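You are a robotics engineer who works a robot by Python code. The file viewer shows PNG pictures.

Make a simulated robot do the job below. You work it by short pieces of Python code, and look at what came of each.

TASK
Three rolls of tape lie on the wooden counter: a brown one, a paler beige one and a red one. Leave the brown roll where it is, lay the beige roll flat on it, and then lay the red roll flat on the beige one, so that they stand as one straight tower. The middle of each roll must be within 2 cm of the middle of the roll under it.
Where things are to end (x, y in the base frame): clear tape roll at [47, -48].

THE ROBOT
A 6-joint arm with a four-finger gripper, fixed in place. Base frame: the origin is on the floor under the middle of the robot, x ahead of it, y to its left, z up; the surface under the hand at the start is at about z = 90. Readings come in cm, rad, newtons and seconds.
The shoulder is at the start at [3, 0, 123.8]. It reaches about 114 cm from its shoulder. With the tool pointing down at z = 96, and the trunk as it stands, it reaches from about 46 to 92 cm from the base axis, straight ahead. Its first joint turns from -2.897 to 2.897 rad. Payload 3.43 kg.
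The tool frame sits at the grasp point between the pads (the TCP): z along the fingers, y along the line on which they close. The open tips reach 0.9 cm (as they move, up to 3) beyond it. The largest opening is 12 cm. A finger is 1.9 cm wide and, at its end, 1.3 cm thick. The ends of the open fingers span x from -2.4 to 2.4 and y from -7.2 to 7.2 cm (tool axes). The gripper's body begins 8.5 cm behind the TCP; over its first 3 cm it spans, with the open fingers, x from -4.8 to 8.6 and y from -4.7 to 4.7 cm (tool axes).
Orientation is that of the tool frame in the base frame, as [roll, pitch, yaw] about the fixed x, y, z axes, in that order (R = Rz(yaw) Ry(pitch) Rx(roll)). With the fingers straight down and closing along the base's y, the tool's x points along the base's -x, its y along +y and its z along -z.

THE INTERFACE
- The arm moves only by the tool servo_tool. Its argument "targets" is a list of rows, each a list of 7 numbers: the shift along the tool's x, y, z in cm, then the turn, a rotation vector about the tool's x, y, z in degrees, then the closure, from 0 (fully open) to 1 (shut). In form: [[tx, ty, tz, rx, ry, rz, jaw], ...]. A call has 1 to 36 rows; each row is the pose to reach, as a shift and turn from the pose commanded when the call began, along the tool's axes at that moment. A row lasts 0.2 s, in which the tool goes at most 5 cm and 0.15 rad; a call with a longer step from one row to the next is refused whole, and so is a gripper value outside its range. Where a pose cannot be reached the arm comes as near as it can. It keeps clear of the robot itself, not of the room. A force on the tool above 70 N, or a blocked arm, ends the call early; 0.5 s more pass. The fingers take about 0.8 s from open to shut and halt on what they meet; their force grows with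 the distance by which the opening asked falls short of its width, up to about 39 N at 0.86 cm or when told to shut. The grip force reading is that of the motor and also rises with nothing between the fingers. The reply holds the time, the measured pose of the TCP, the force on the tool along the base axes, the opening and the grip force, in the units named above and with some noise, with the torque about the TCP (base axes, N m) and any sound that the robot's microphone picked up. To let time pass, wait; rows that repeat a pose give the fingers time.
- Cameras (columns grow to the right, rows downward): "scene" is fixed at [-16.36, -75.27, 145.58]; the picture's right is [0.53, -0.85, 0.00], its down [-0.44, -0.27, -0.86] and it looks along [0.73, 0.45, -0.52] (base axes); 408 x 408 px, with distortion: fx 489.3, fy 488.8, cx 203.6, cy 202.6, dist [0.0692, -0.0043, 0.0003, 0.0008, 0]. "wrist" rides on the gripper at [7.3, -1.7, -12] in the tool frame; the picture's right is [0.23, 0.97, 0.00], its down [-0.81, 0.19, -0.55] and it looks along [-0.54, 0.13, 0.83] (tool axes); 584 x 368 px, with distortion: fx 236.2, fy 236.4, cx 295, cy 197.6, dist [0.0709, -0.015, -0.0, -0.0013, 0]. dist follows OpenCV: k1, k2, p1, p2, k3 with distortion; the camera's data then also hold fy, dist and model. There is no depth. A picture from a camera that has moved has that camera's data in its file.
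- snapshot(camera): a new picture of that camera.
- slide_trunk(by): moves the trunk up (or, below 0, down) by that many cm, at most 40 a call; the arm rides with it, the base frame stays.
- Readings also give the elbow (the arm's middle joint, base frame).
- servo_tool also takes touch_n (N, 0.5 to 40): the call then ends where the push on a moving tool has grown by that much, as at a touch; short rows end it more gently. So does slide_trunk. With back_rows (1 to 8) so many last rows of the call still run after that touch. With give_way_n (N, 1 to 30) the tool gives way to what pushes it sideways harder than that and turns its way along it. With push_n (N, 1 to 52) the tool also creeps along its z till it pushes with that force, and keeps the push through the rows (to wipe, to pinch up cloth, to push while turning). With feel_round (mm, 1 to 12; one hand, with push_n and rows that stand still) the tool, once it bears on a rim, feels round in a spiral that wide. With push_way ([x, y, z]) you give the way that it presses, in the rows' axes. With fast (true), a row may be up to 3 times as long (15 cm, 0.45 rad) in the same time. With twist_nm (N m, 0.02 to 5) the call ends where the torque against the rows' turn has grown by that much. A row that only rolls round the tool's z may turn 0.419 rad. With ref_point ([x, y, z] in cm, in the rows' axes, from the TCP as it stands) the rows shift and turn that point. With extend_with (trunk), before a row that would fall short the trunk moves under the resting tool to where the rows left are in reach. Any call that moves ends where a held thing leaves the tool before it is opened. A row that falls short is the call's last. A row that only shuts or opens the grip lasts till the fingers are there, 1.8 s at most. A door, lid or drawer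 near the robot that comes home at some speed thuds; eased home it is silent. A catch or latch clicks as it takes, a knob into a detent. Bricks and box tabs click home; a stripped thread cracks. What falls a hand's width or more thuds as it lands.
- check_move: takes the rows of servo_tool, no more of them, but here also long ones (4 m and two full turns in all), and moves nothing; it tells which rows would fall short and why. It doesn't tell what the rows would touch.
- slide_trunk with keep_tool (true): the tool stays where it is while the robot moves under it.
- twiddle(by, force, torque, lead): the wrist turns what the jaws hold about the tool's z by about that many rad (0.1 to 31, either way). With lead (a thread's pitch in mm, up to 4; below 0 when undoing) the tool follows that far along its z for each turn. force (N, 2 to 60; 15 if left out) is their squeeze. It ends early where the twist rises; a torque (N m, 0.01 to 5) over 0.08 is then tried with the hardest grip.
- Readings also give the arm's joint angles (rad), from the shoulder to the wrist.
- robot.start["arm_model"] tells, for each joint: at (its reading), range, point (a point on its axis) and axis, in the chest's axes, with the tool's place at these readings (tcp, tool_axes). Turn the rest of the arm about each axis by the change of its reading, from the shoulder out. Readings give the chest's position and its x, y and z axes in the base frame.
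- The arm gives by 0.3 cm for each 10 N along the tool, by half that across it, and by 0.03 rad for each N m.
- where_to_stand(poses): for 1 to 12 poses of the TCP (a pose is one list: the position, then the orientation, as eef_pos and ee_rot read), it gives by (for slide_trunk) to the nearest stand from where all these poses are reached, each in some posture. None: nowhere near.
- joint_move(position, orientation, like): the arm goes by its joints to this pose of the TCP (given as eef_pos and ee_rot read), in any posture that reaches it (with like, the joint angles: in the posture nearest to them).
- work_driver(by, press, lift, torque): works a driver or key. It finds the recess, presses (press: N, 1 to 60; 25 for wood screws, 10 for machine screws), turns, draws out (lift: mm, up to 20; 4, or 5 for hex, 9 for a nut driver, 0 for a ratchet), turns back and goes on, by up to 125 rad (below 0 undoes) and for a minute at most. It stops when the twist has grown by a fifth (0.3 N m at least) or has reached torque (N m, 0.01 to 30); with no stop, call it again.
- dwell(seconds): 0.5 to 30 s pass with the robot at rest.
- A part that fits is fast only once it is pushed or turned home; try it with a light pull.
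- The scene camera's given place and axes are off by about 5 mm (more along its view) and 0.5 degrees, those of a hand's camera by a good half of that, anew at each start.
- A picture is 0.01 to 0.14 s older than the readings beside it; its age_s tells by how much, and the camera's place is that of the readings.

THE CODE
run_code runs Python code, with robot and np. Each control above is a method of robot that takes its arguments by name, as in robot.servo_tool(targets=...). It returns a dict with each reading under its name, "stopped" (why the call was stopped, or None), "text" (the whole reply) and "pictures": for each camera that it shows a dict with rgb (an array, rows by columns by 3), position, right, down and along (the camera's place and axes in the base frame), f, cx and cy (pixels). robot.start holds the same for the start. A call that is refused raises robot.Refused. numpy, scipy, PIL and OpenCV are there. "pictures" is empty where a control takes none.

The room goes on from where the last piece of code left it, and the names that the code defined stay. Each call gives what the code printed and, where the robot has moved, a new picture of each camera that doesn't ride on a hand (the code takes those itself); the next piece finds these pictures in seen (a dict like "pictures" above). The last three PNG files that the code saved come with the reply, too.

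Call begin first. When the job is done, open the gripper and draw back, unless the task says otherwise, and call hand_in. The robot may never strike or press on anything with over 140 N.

Request:
begin()

```text
The code runs in /workdir/runs/start0.
time: 0.0
eef_pos: [45.16, -25.01, 121.81]
ee_rot: [-3.14, -0.001, -3.141]
wrist_force: [0.6, 1.1, -0.6]
wrist_torque: [0.0, -0.01, -0.03]
opening: 11.95
gripper_force: 0.0
joint angles: [0.538, 0.127, 0.0, 2.084, 0.0, 1.571, -0.538]
elbow: [7.59, -2.83, 165.17]
trunk travel left (down, up): [-22.5, 31.5]
chest position: [0.34, -0.01, 123.78]
chest axes: [[1.0, 0.0004, -0.002], [-0.0004, 1.0, 0.0004], [0.002, -0.0004, 1.0]]
at 0 s; pictures: scene
```

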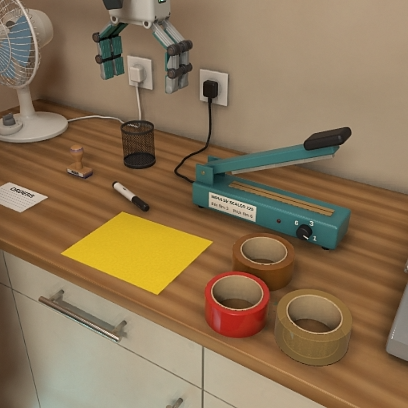

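```python
from PIL import Image
import cv2
print({k:v for k,v in robot.start.items() if k not in('pictures',)})
s=robot.snapshot(camera='scene'); w=robot.snapshot(camera='wrist')
for r in (s,w):
    for k,p in r['pictures'].items():
        print(k,{a:b for a,b in p.items() if a!='rgb'})
Image.fromarray(s['pictures']['scene']['rgb']).resize((1224,1224),Image.LANCZOS).save('s.png')
Image.fromarray(w['pictures']['wrist']['rgb']).resize((1168,736),Image.LANCZOS).save('w.png')
```

```text
{'stopped': None, 'text': 'time: 0.0\neef_pos: [45.16, -25.01, 121.81]\nee_rot: [-3.14, -0.001, -3.141]\nwrist_force: [0.6, 1.1, -0.6]\nwrist_torque: [0.0, -0.01, -0.03]\nopening: 11.95\ngripper_force: 0.0\njoint angles: [0.538, 0.127, 0.0, 2.084, 0.0, 1.571, -0.538]\nelbow: [7.59, -2.83, 165.17]\ntrunk travel left (down, up): [-22.5, 31.5]\nchest position: [0.34, -0.01, 123.78]\nchest axes: [[1.0, 0.0004, -0.002], [-0.0004, 1.0, 0.0004], [0.002, -0.0004, 1.0]]', 'time': 0.0, 'eef_pos': [45.16, -25.01, 121.81], 'ee_rot': [-3.14, -0.001, -3.141], 'wrist_force': [0.6, 1.1, -0.6], 'wrist_torque': [0.0, -0.01, -0.03], 'opening': 11.95, 'gripper_force': 0.0, 'joint angles': [0.538, 0.127, 0.0, 2.084, 0.0, 1.571, -0.538], 'elbow': [7.59, -2.83, 165.17], 'trunk travel left (down, up)': [-22.5, 31.5], 'chest position': [0.34, -0.01, 123.78], 'chest axes': [[1.0, 0.0004, -0.002], [-0.0004, 1.0, 0.0004], [0.002, -0.0004, 1.0]], 'arm_model': {'at': [0.53721, 0.12811, 0.0, 2.08357, 0.00035, 1.56992, -0.53756], 'range': [[-2.86234, 2.86234], [-0.90757, 1.46608], [0.0, 0.0], [0.48869, 2.9147], [-2.86234, 2.86234], [-2.00713, 2.00713], [-3.00197, 3.00197]], 'point': [[2.79, 0.04, -17.42], [2.76, 0.05, 0.08], [4.1, -0.76, 12.46], [7.24, -2.66, 41.35], [36.03, -19.79, 22.57], [44.62, -24.91, 22.59], [44.64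, -24.91, 16.09]], 'axis': [[0.002, -0.0004, -1.0], [0.0, 0.0, 0.0], [0.0, 0.0, 0.0], [0.0, 0.0, 0.0], [0.8591, -0.5117, 0.0019], [0.5117, 0.8591, 0.0011], [0.0029, -0.0005, -1.0]], 'slides': [False, False, False, False, False, False, False], 'tcp': [44.69, -24.92, -1.71], 'tool_axes': [[-1.0, -0.0004, -0.0029], [-0.0004, 1.0, -0.0005], [0.0029, -0.0005, -1.0]]}}
scene {'position': array([-16.36, -75.27, 145.58]), 'right': array([ 0.5301, -0.8479,  0.    ]), 'down': array([-0.4385, -0.2741, -0.8559]), 'along': array([ 0.7258,  0.4537, -0.5171]), 'f': 489.3, 'cx': 203.6, 'cy': 202.6, 'fy': 488.8, 'dist': array([ 0.0692, -0.0043,  0.0003,  0.0008,  0.    ]), 'model': 'radial', 'age_s': 0.088}
wrist {'position': array([ 38.11, -26.64, 133.77]), 'right': array([-2.313e-01,  9.729e-01,  6.000e-04]), 'down': array([0.8109, 0.1924, 0.5526]), 'along': array([ 0.5375,  0.1283, -0.8334]), 'f': 236.2, 'cx': 295.0, 'cy': 197.6, 'fy': 236.4, 'dist': array([ 0.0709, -0.015 , -0.    , -0.0013,  0.    ]), 'model': 'radial', 'age_s': 0.027}
at 0 s; pictures: s.png, w.png
```

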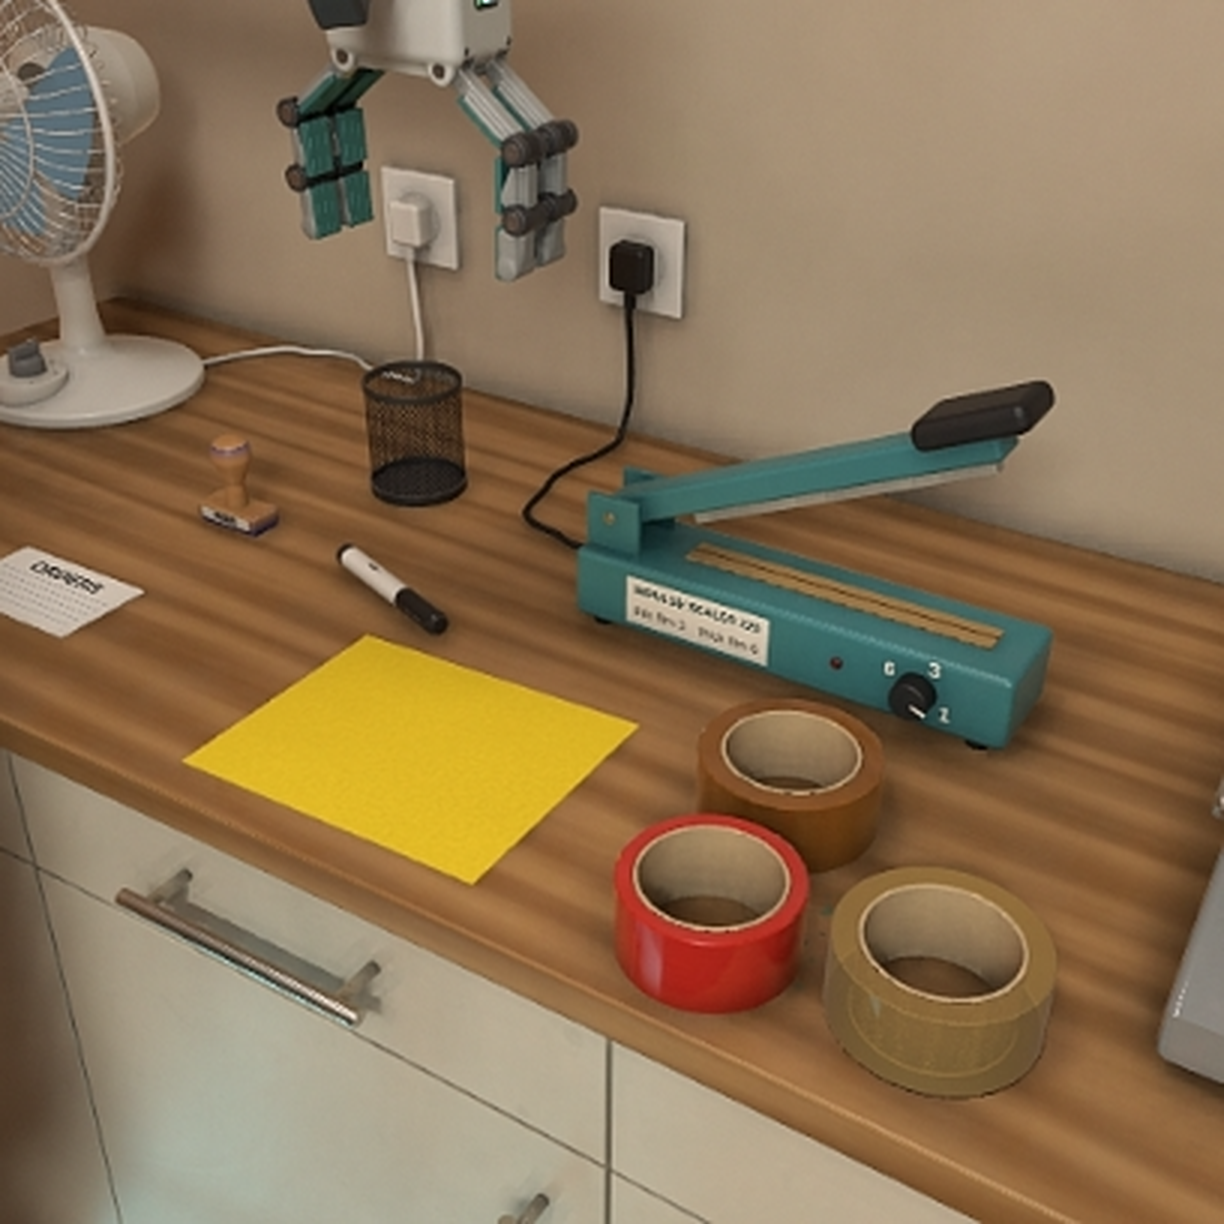

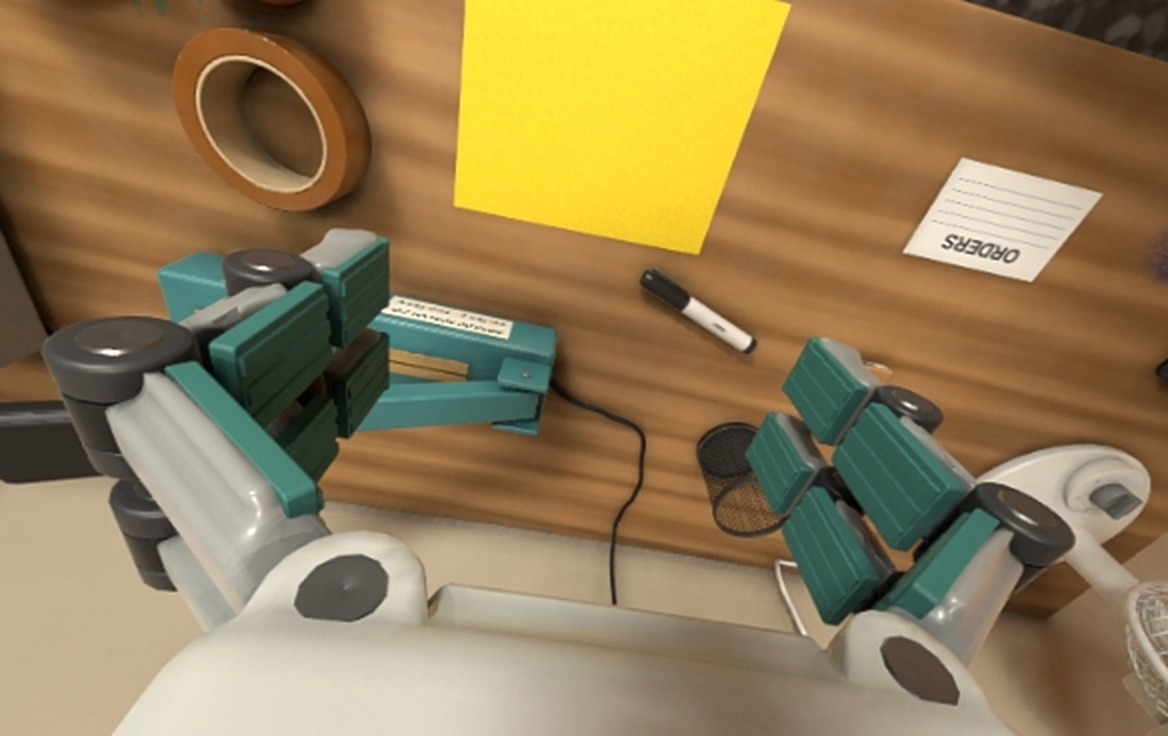

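```python
from scipy.spatial.transform import Rotation as Rot
from scipy.optimize import least_squares
def K(p): return np.array([[p['f'],0,p['cx']],[0,p['fy'],p['cy']],[0,0,1.]])
def Rc(p): return np.array([p['right'],p['down'],p['along']],float)
def ray(p,uv):
    uv=np.array(uv,float).reshape(-1,1,2)
    n=cv2.undistortPoints(uv,K(p),np.array(p['dist'],float)).reshape(-1,2)
    d=np.c_[n,np.ones(len(n))]@Rc(p)
    return d/np.linalg.norm(d,axis=1)[:,None]
def bp(p,uv,z):
    d=ray(p,uv); o=np.array(p['position'])
    return o+d*((z-o[2])/d[:,2])[:,None]
def proj(p,X):
    X=np.array(X,float).reshape(-1,3)
    c=(X-np.array(p['position']))@Rc(p).T
    return cv2.projectPoints(c,np.zeros(3),np.zeros(3),K(p),np.array(p['dist'],float))[0].reshape(-1,2)
def circ(P):
    A=np.c_[2*P[:,0],2*P[:,1],np.ones(len(P))]; b=P[:,0]**2+P[:,1]**2
    x=np.linalg.lstsq(A,b,rcond=None)[0]; r=np.sqrt(x[2]+x[0]**2+x[1]**2)
    return x[:2].round(2),round(r,2),round(np.std(np.hypot(P[:,0]-x[0],P[:,1]-x[1])),3)
S0=s['pictures']['scene']; W0=w['pictures']['wrist']
def sc(pts,k): return (np.array(pts,float)+.5)/k-.5
for z in (94,95,96):
    print(z)
    print('brown in',circ(bp(S0,sc([(721,750),(792,710),(863,755),(795,795)],3),z)),'out',circ(bp(S0,sc([(698,750),(790,698),(885,760),(795,812)],3),z)))
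    print('red in',circ(bp(S0,sc([(633,876),(710,825),(791,880),(712,931)],3),z)),'out',circ(bp(S0,sc([(614,876),(710,813),(809,880),(712,948)],3),z)))
    print('beige in',circ(bp(S0,sc([(858,935),(940,884),(1029,948),(950,1001)],3),z)),'out',circ(bp(S0,sc([(832,935),(940,866),(1057,955),(950,1025)],3),z)))
    print('brown wrist in',circ(bp(W0,sc([(195,95),(235,55),(328,150),(285,194)],2),z)))
print(bp(S0,sc([(185,762),(368,634),(638,724),(473,884)],3),90))
print(bp(W0,sc([(790,4),(700,254),(455,206)],2),90))
```

```text
94
brown in (array([ 48.  , -47.44]), np.float64(4.14), np.float64(0.016)) out (array([ 47.88, -47.45]), np.float64(5.48), np.float64(0.067))
red in (array([ 35.98, -48.69]), np.float64(4.1), np.float64(0.007)) out (array([ 35.9, -48.7]), np.float64(5.13), np.float64(0.066))
beige in (array([ 37.96, -60.51]), np.float64(4.09), np.float64(0.024)) out (array([ 37.92, -60.53]), np.float64(5.46), np.float64(0.063))
brown wrist in (array([ 47.04, -48.36]), np.float64(4.19), np.float64(0.003))
95
brown in (array([ 46.75, -47.98]), np.float64(4.05), np.float64(0.015)) out (array([ 46.63, -47.98]), np.float64(5.37), np.float64(0.065))
red in (array([ 34.96, -49.21]), np.float64(4.02), np.float64(0.007)) out (array([ 34.89, -49.22]), np.float64(5.03), np.float64(0.064))
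beige in (array([ 36.9, -60.8]), np.float64(4.01), np.float64(0.023)) out (array([ 36.87, -60.82]), np.float64(5.35), np.float64(0.062))
brown wrist in (array([ 46.82, -47.82]), np.float64(4.09), np.float64(0.003))
96
brown in (array([ 45.5 , -48.52]), np.float64(3.97), np.float64(0.015)) out (array([ 45.39, -48.52]), np.float64(5.26), np.float64(0.064))
red in (array([ 33.95, -49.72]), np.float64(3.94), np.float64(0.007)) out (array([ 33.87, -49.73]), np.float64(4.93), np.float64(0.063))
beige in (array([ 35.85, -61.08]), np.float64(3.93), np.float64(0.023)) out (array([ 35.82, -61.1 ]), np.float64(5.24), np.float64(0.061))
brown wrist in (array([ 46.59, -47.27]), np.float64(3.98), np.float64(0.003))
[[ 31.9819457  -13.7835558   90.        ]
 [ 49.52491296 -13.64542777  90.        ]
 [ 50.30379457 -35.59870733  90.        ]
 [ 32.3694773  -35.68151445  90.        ]]
[[ 31.27044397 -13.90670716  90.        ]
 [ 48.79552537 -13.70220204  90.        ]
 [ 49.87351694 -35.87341058  90.        ]]
at 0 s; pictures: none, as the robot has not moved
```

```python
last=robot.start
def Rof(r): return Rot.from_euler('xyz',r['ee_rot'])
def Rdown(yawdeg): # yaw 0: closing along base y, tool x along -x
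    return Rot.from_euler('z',yawdeg,degrees=True)*Rot.from_matrix(np.diag([-1.,1,-1]))
cmd={'p':np.array(last['eef_pos'],float),'R':Rof(last),'j':0.0}
def rows_to(p,R=None,j=None,step=3.0,astep=0.1,hold=0,frm=None):
    p0,R0=(cmd['p'],cmd['R']) if frm is None else frm
    R=R0 if R is None else R; j=cmd['j'] if j is None else j
    d=R0.inv().apply(np.array(p,float)-p0); rv=(R0.inv()*R).as_rotvec()
    n=max(1,int(np.ceil(max(np.linalg.norm(d)/step,np.linalg.norm(rv)/astep))))
    rows=[list(d*t)+list(np.degrees(rv)*t)+[j] for t in np.arange(1,n+1)/n]
    return [[float(a) for a in r] for r in rows+[rows[-1]]*hold],R,j
def show(r):
    print('t',r['time'],'pos',r['eef_pos'],'rot',r['ee_rot'],'F',r['wrist_force'],'T',r['wrist_torque'],'open',r['opening'],'gf',r['gripper_force'],'stop',r['stopped'])
    extra=[l for l in r['text'].split('\n') if not l.startswith(('time','eef_pos','ee_rot','wrist_','opening','gripper_force','elbow','trunk','chest','joint'))]
    if extra: print('   ',extra)
def go(p,R=None,j=None,step=3.0,astep=0.1,hold=0,**kw):
    global last
    rows,R,j=rows_to(p,R,j,step,astep,hold)
    r=robot.servo_tool(targets=rows,**kw); last=r
    if r['stopped']: cmd.update(p=np.array(r['eef_pos'],float),R=Rof(r),j=j)
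    else: cmd.update(p=np.array(p,float),R=R,j=j)
    show(r); return r
def snap(cam,name=None,k=2):
    p=robot.snapshot(camera=cam)['pictures'][cam]
    if name:
        im=Image.fromarray(p['rgb']); im.resize((im.width*k,im.height*k),Image.LANCZOS).save(name)
    return p
rows,_,_=rows_to([33,-50,121.8],Rdown(0))
print(robot.check_move(targets=rows)['text'])
go([33,-50,121.8],Rdown(0),hold=2)
W1=snap('wrist','w.png')
print(last['joint angles'])
```

```text
every row is in reach
t 3.4 pos [33.06, -49.88, 121.92] rot [-3.142, -0.001, -3.14] F [-0.2, -0.2, 0.5] T [0.01, 0.01, 0.0] open 11.95 gf 0.2 stop None
    ['mean force: [0.23, -0.33, 0.04]']
[1.031, 0.328, 0.0, 2.026, 0.0, 1.571, -1.031]
at 3 s; pictures: scene, w.png
```

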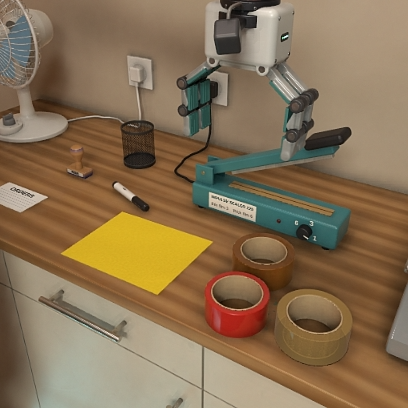

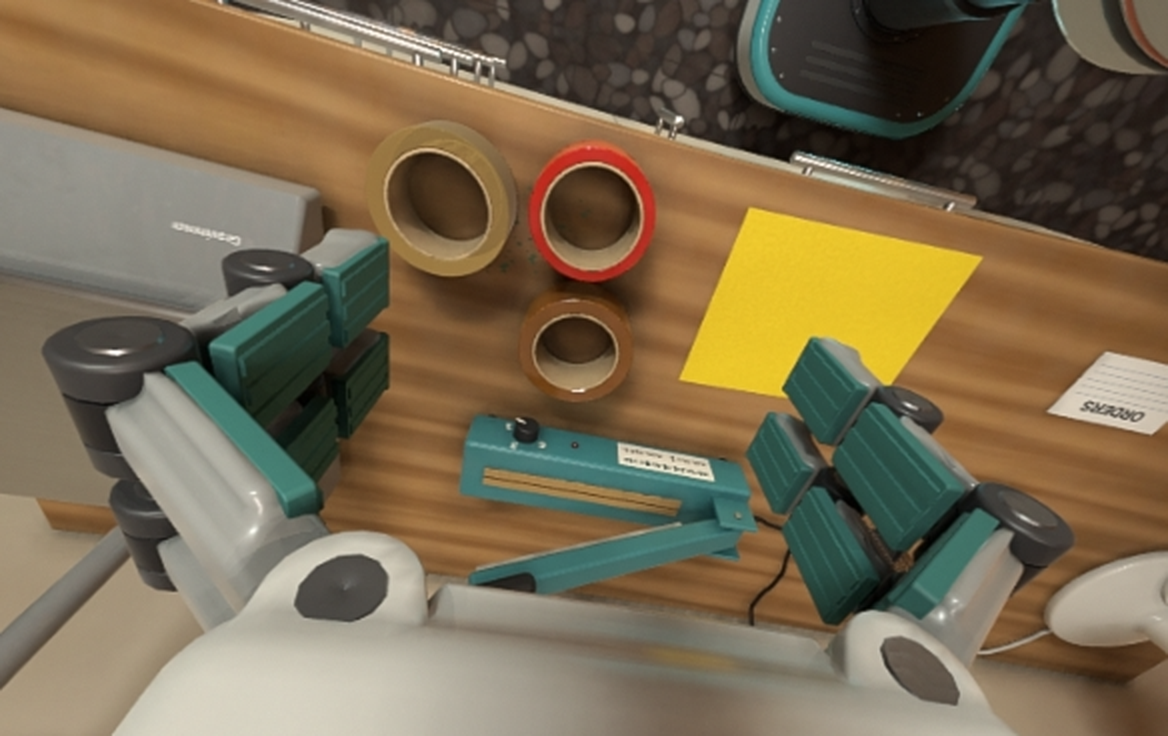

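```python
def crop(p,box,k,name,circles=(),pts=()):
    x0,y0,x1,y1=box
    im=np.array(Image.fromarray(p['rgb']).crop(box).resize(((x1-x0)*k,(y1-y0)*k),Image.BICUBIC))
    t=np.linspace(0,2*np.pi,49)
    for (cx,cy,cz,r) in circles:
        uv=proj(p,np.c_[cx+r*np.cos(t),cy+r*np.sin(t),np.full(len(t),cz)])
        for q in (uv-[x0,y0]+.5)*k-.5: cv2.circle(im,(int(round(q[0])),int(round(q[1]))),1,(0,255,255),-1)
    for P in pts:
        q=((proj(p,P)-[x0,y0]+.5)*k-.5)[0]; cv2.circle(im,(int(round(q[0])),int(round(q[1]))),3,(255,0,255),-1)
    Image.fromarray(im).save(name)
def fit_rim(p,c,z,r,w=0.5,sign=1):
    # find bright thin ring (core's top) along radial lines
    g=cv2.cvtColor(p['rgb'],cv2.COLOR_RGB2LAB)[:,:,0].astype(np.float32)
    g=p['rgb'][:,:,2].astype(np.float32)
    from scipy.ndimage import map_coordinates
    out=[]
    for it in range(2):
        out=[]
        for a in np.linspace(0,2*np.pi,72,endpoint=False):
            rr=np.linspace(r-w,r+w,41)
            X=np.c_[c[0]+rr*np.cos(a),c[1]+rr*np.sin(a),np.full(41,z)]
            uv=proj(p,X); v=map_coordinates(g,[uv[:,1],uv[:,0]],order=3,mode='nearest')
            i=np.argmax(v)
            if 2<i<38: out.append(X[i])
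        out=np.array(out); P=out
        for k in range(4):
            c2,r2,sd=circ(P); e=np.abs(np.hypot(out[:,0]-c2[0],out[:,1]-c2[1])-r2); P=out[e<max(0.06,np.percentile(e,70))]
        c,r=c2,r2
    return c,r,sd,len(P),proj(p,P)
est={'brown':(46.8,-47.9),'red':(35,-49.2),'beige':(36.9,-60.8)}
UV={}
for n,c in est.items():
    for nm,p in (('S0',S0),('W1',W1),('W0',W0)):
        if nm=='W0' and n!='brown': continue
        f=fit_rim(p,c,95,4.0,0.7); UV[n,nm]=f[4]; print(n,nm,f[:4])
crop(W1,(170,40,350,220),6,'w.png',[(c[0],c[1],95,4.0) for c in est.values()]+[(46.8,-47.9,95,5.4),(35,-49.2,95,5.05),(36.9,-60.8,95,5.4)])
def tri(obs):
    A=np.zeros((3,3));b=np.zeros(3)
    for p,uv in obs:
        d=ray(p,uv)[0];M=np.eye(3)-np.outer(d,d);A+=M;b+=M@np.array(p['position'])
    return np.linalg.solve(A,b).round(2)
print('knob',tri([(S0,sc([(912,697)],3)),(W1,sc([(526,428)],2))]))
print('sealer front top right',tri([(S0,sc([(1012,685)],3)),(W1,sc([(468,440)],2))]))
print('paper',tri([(S0,sc([(638,724)],3)),(W1,sc([(680,379)],2))]),tri([(S0,sc([(473,884)],3)),(W1,sc([(749,208)],2))]))
print('gray corner',bp(W1,sc([(320,190)],2),93),bp(S0,sc([(1160,1050)],3),92))
```

```text
brown S0 (array([ 46.7 , -47.95]), np.float64(3.84), np.float64(0.028), 59)
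brown W1 (array([ 46.64, -48.02]), np.float64(3.86), np.float64(0.021), 59)
brown W0 (array([ 46.73, -47.86]), np.float64(3.89), np.float64(0.013), 71)
red S0 (array([ 34.92, -49.17]), np.float64(3.86), np.float64(0.025), 67)
red W1 (array([ 34.76, -49.26]), np.float64(3.87), np.float64(0.019), 71)
beige S0 (array([ 36.83, -60.8 ]), np.float64(3.86), np.float64(0.024), 70)
beige W1 (array([ 36.72, -60.89]), np.float64(3.87), np.float64(0.019), 68)
knob [ 57.38 -51.09  93.65]
sealer front top right [ 58.59 -56.64  95.83]
paper [ 49.37 -36.13  90.77] [ 31.88 -36.07  90.56]
gray corner [[ 38.26318221 -70.27970949  93.        ]] [[ 38.62611199 -71.02736273  92.        ]]
at 3 s; pictures: w.png
```

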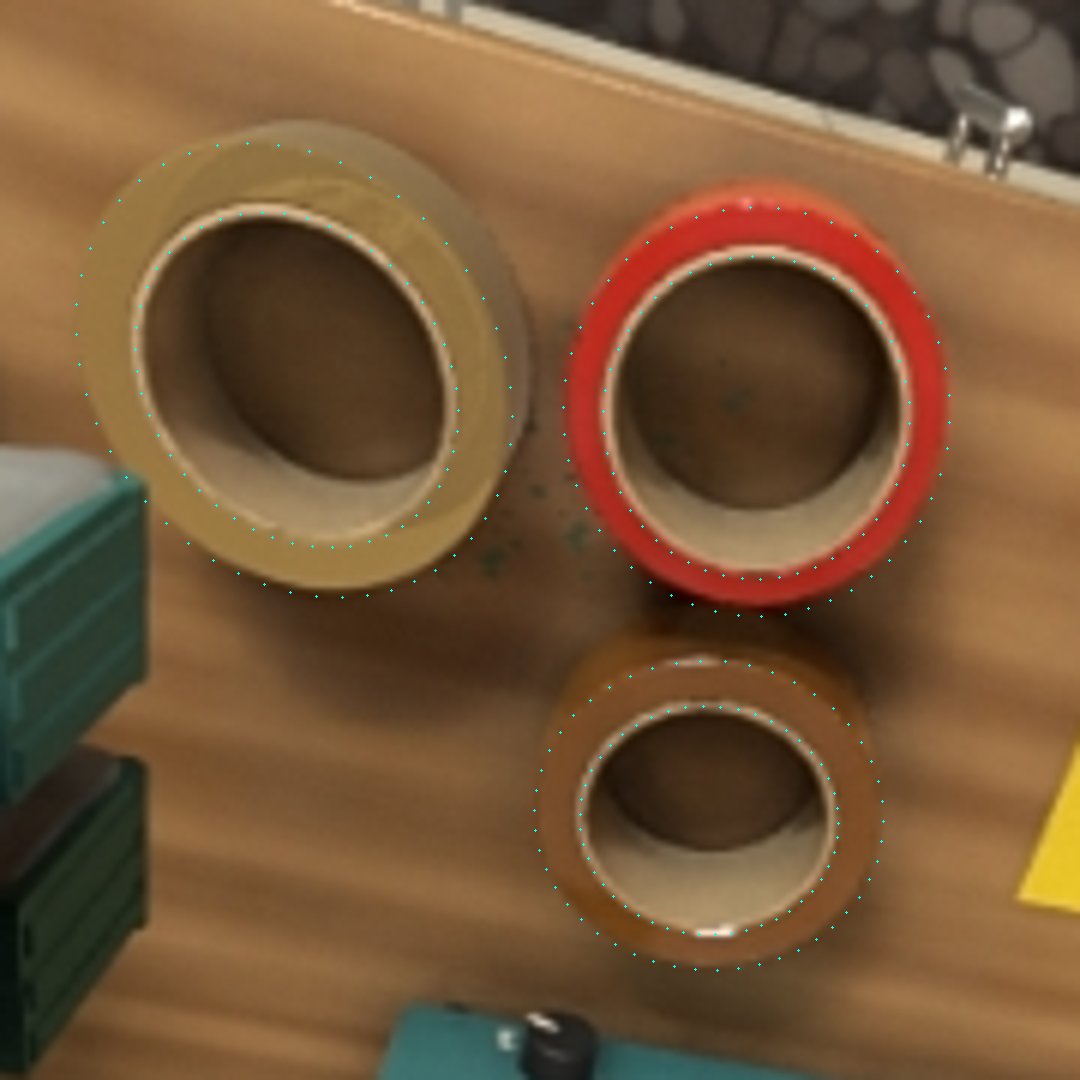

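```python
Rb=Rdown(-70)
rows,_,_=rows_to([36.75,-60.85,112],Rb)
print(robot.check_move(targets=rows)['text'])
go([36.75,-60.85,112],Rb,hold=1)
W2=snap('wrist')
go([36.75,-60.85,101],Rb,step=2,hold=2)
W3=snap('wrist','w.png'); S3=snap('scene','s.png',3)
est={'brown':(46.7,-47.95),'red':(34.8,-49.2),'beige':(36.75,-60.85)}
for nm,p in (('W2',W2),('W3',W3)):
    for z in (94.8,95,95.2):
        print(nm,z,fit_rim(p,est['beige'],z,3.87,0.5)[:4])
print(last['joint angles'])
```

```text
every row is in reach
t 6.6 pos [36.63, -60.71, 112.1] rot [-3.141, 0.0, 1.921] F [-1.3, 0.1, 0.3] T [0.0, 0.01, 0.02] open 11.95 gf 0.2 stop None
t 8.2 pos [36.6, -60.58, 100.93] rot [-3.141, -0.001, 1.923] F [0.4, 0.2, -1.0] T [0.01, -0.01, 0.04] open 11.95 gf 0.1 stop None
    ['mean force: [-0.53, 0.15, -0.5]']
W2 94.8 (array([ 37.07, -60.63]), np.float64(3.89), np.float64(0.02), 70)
W2 95 (array([ 37.04, -60.59]), np.float64(3.86), np.float64(0.02), 71)
W2 95.2 (array([ 37.01, -60.55]), np.float64(3.83), np.float64(0.022), 71)
W3 94.8 (array([ 37.13, -60.79]), np.float64(3.9), np.float64(0.024), 56)
W3 95 (array([ 37.08, -60.73]), np.float64(3.85), np.float64(0.022), 53)
W3 95.2 (array([ 37.04, -60.65]), np.float64(3.81), np.float64(0.026), 56)
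[1.066, 0.836, 0.0, 2.32, 0.0, 1.569, 0.152]
at 8 s; pictures: scene, w.png, s.png
```

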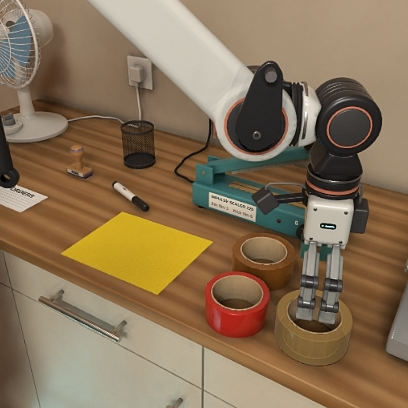

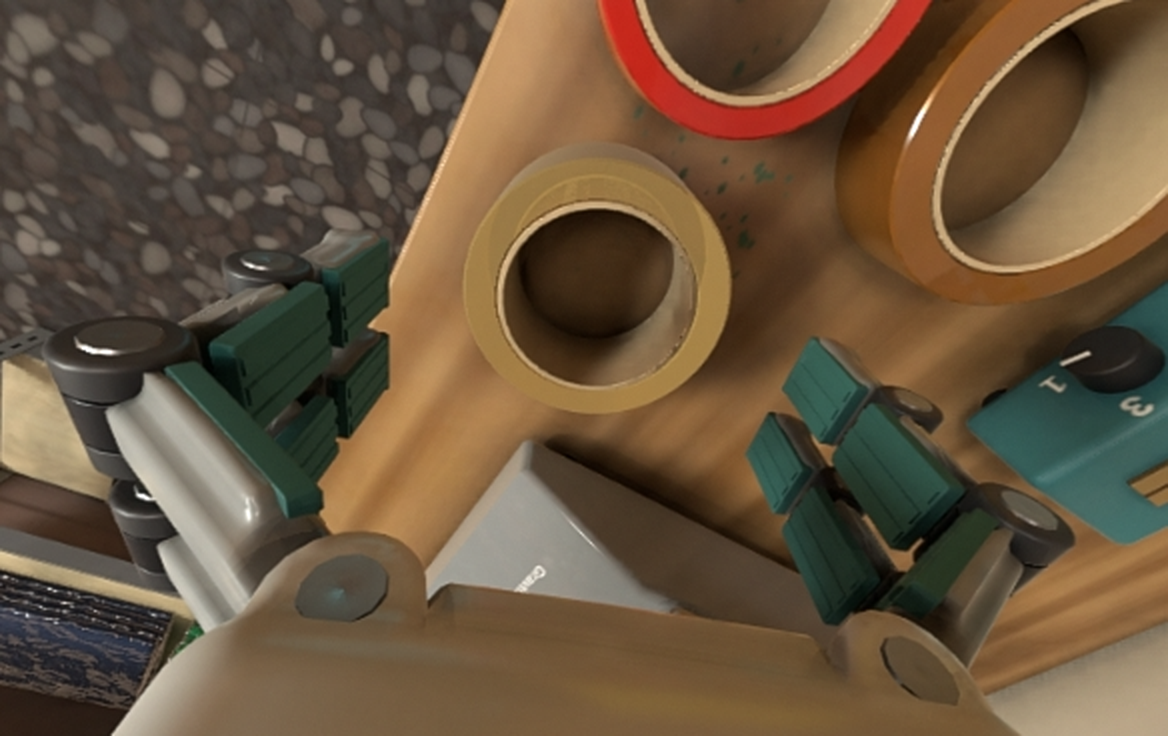

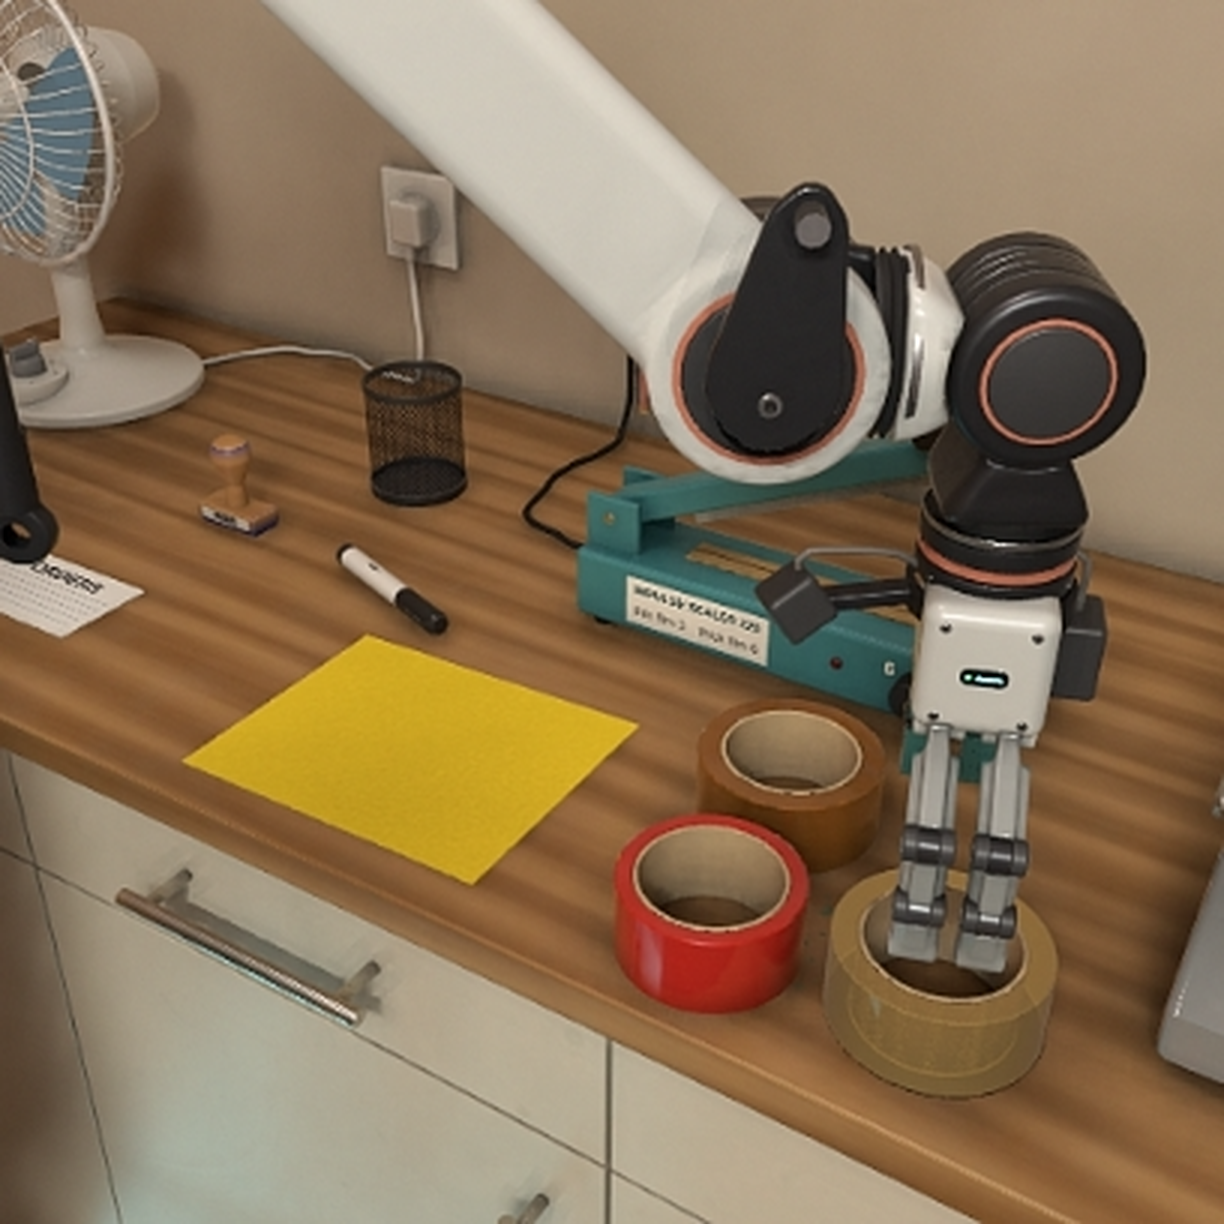

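```python
def sync(n=4):
    P=[];Q=[]
    for i in range(n):
        r=robot.dwell(seconds=0.5); P.append(r['eef_pos']); Q.append(Rof(r).as_quat())
    P=np.array(P); print('sync',P.mean(0).round(2),P.std(0).round(2),'was',cmd['p'])
    cmd['p']=P.mean(0); cmd['R']=Rot.from_quat(Q).mean()
sync()
go([37.0,-60.8,97.0],Rb,step=1.5,hold=2)
W4=snap('wrist')
print(fit_rim(W4,(37,-60.8),95,3.87,0.4)[:4])
T=lambda v: np.array(last['eef_pos'])+Rof(last).apply(v)
crop(W4,(120,60,480,300),4,'w.png',[(37,-60.8,95,5.35)],[T([sx*a,sy*6,0.9]) for sx in(-1,1) for sy in (-1,1) for a in (0.5,2.4)])
S4=snap('scene'); crop(S4,(240,220,400,380),6,'s.png')
```

```text
sync [ 36.61 -60.6  100.94] [0. 0. 0.] was [ 36.75 -60.85 101.  ]
t 11.4 pos [37.02, -60.93, 97.13] rot [-3.141, 0.0, 1.913] F [-0.3, 0.4, -0.1] T [0.01, 0.0, 0.02] open 11.95 gf 0.1 stop None
    ['mean force: [0.18, -0.06, -0.1]']
(array([ 36.92, -60.63]), np.float64(3.82), np.float64(0.048), 50)
at 11 s; pictures: scene, w.png, s.png
```

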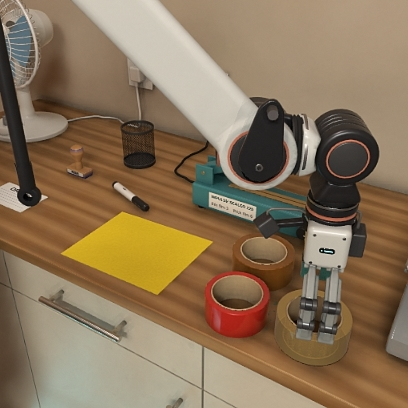

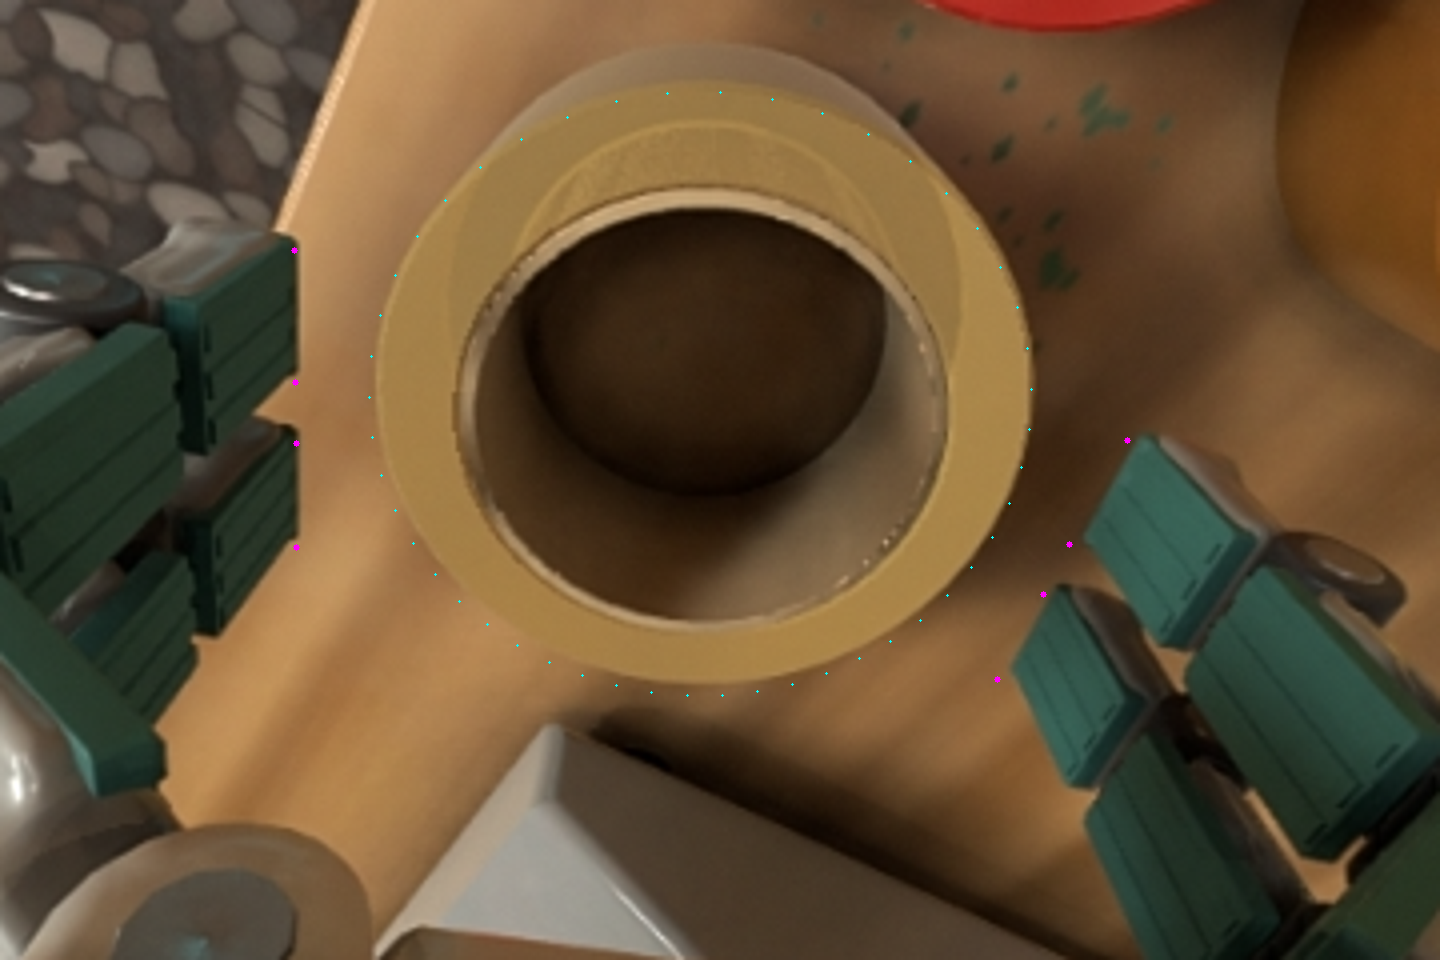

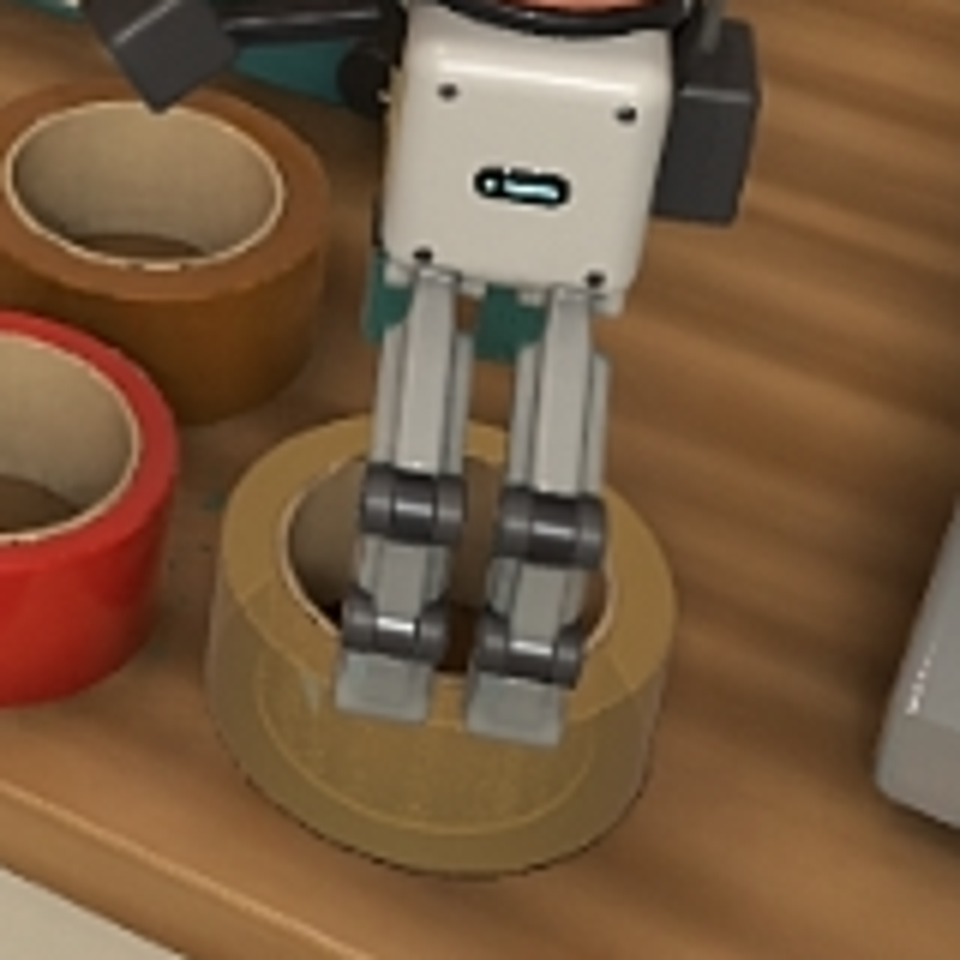

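```python
go([36.9,-60.72,92.8],Rb,step=0.6,hold=2,touch_n=5)
W5=snap('wrist','w.png')
S5=snap('scene'); crop(S5,(240,220,400,380),6,'s.png')
```

```text
t 13.6 pos [36.92, -60.8, 92.94] rot [-3.141, 0.0, 1.913] F [0.3, -0.2, 0.2] T [-0.03, -0.02, 0.02] open 11.95 gf 0.0 stop None
    ['mean force: [-0.16, -0.23, -0.19]']
at 14 s; pictures: scene, w.png, s.png
```

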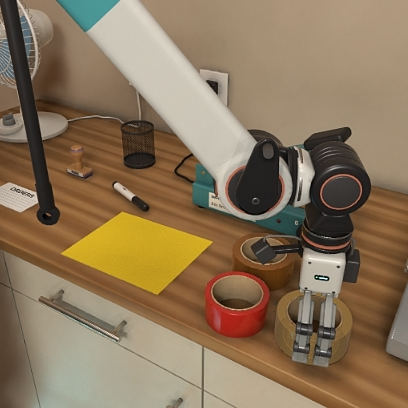

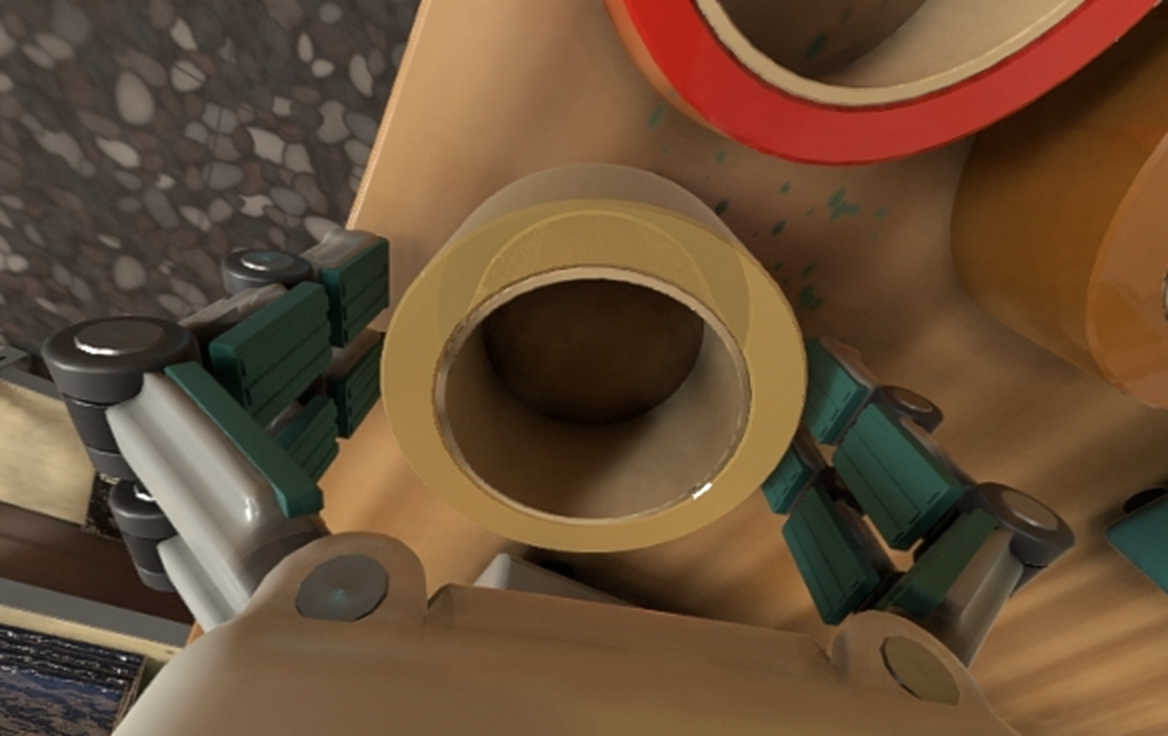

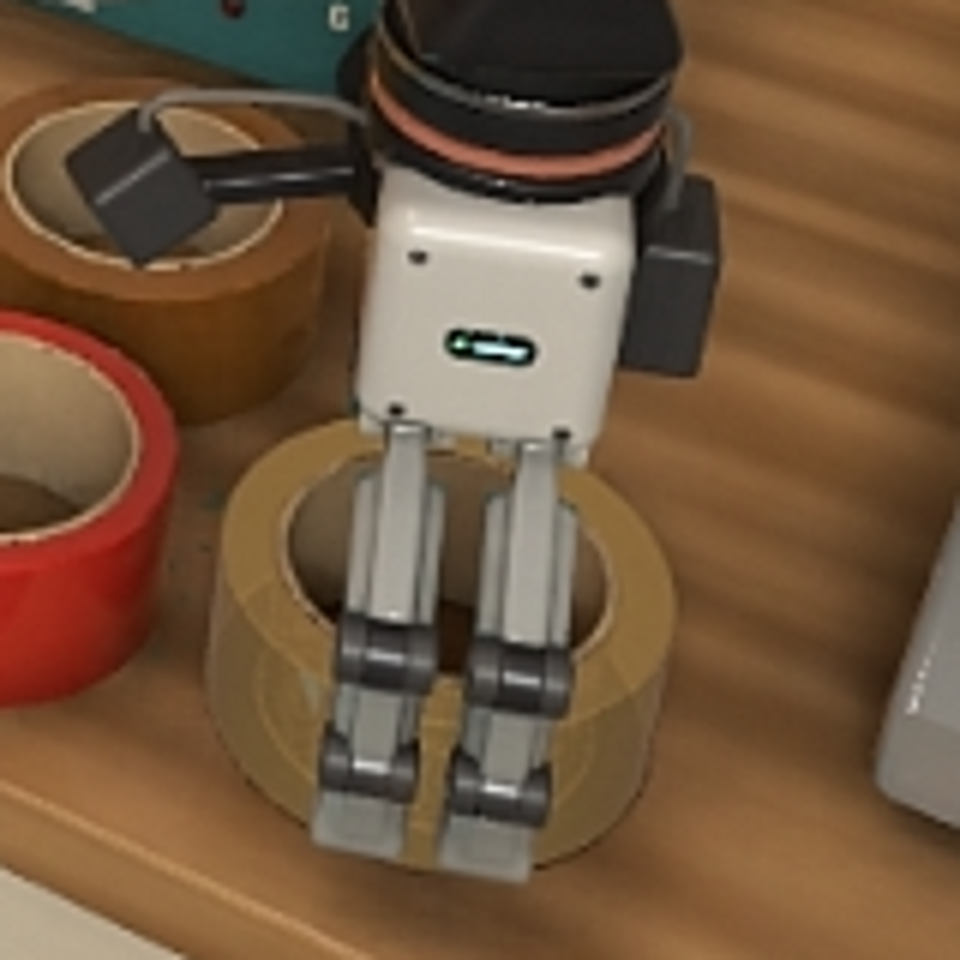

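```python
def grip(j,n=3):
    global last
    j0=cmd['j']
    rows=[[0,0,0,0,0,0,float(j0+(j-j0)*t)] for t in np.arange(1,n+1)/n]+[[0,0,0,0,0,0,float(j)]]*3
    last=robot.servo_tool(targets=rows); cmd['j']=j; show(last); return last
grip(0.16,1)
W6=snap('wrist','w.png')
```

```text
t 14.8 pos [36.89, -60.75, 93.07] rot [-3.141, -0.001, 1.913] F [-0.8, -0.7, 2.2] T [-0.02, -0.15, -0.04] open 10.61 gf 19.8 stop None
    ['mean force: [-0.22, 0.06, 1.75]']
at 15 s; pictures: scene, w.png
```

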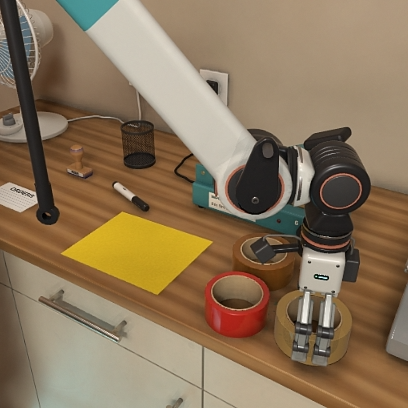

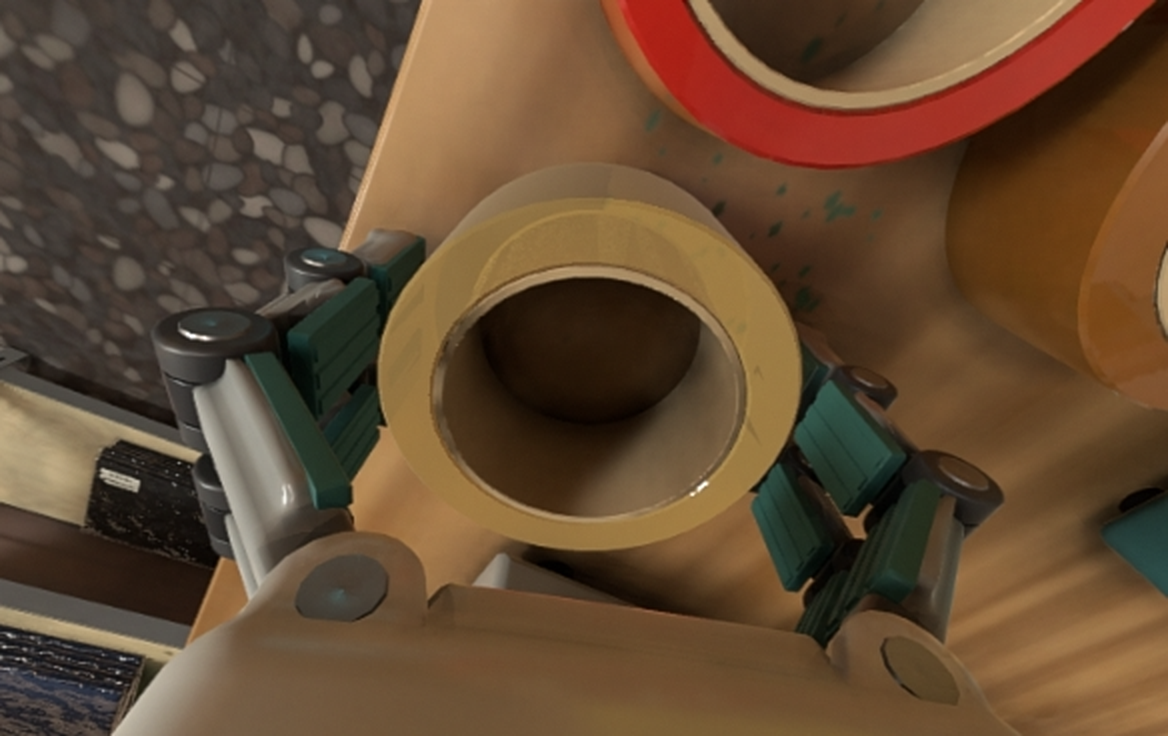

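```python
go([36.9,-60.72,95],step=0.7)
go([36.9,-60.72,102],step=1.5,hold=3)
W7=snap('wrist','w.png')
S7=snap('scene'); crop(S7,(220,180,400,380),5,'s.png')
```

```text
t 15.9 pos [36.95, -60.75, 95.08] rot [-3.141, -0.005, 1.914] F [0.6, 0.4, -2.2] T [0.01, 0.0, -0.02] open 10.61 gf 19.2 stop None
t 17.6 pos [36.77, -60.81, 102.09] rot [-3.141, -0.005, 1.914] F [-0.4, -1.0, -1.3] T [0.02, 0.02, 0.02] open 10.61 gf 19.2 stop None
    ['mean force: [0.18, 0.09, -1.29]']
at 18 s; pictures: scene, w.png, s.png
```

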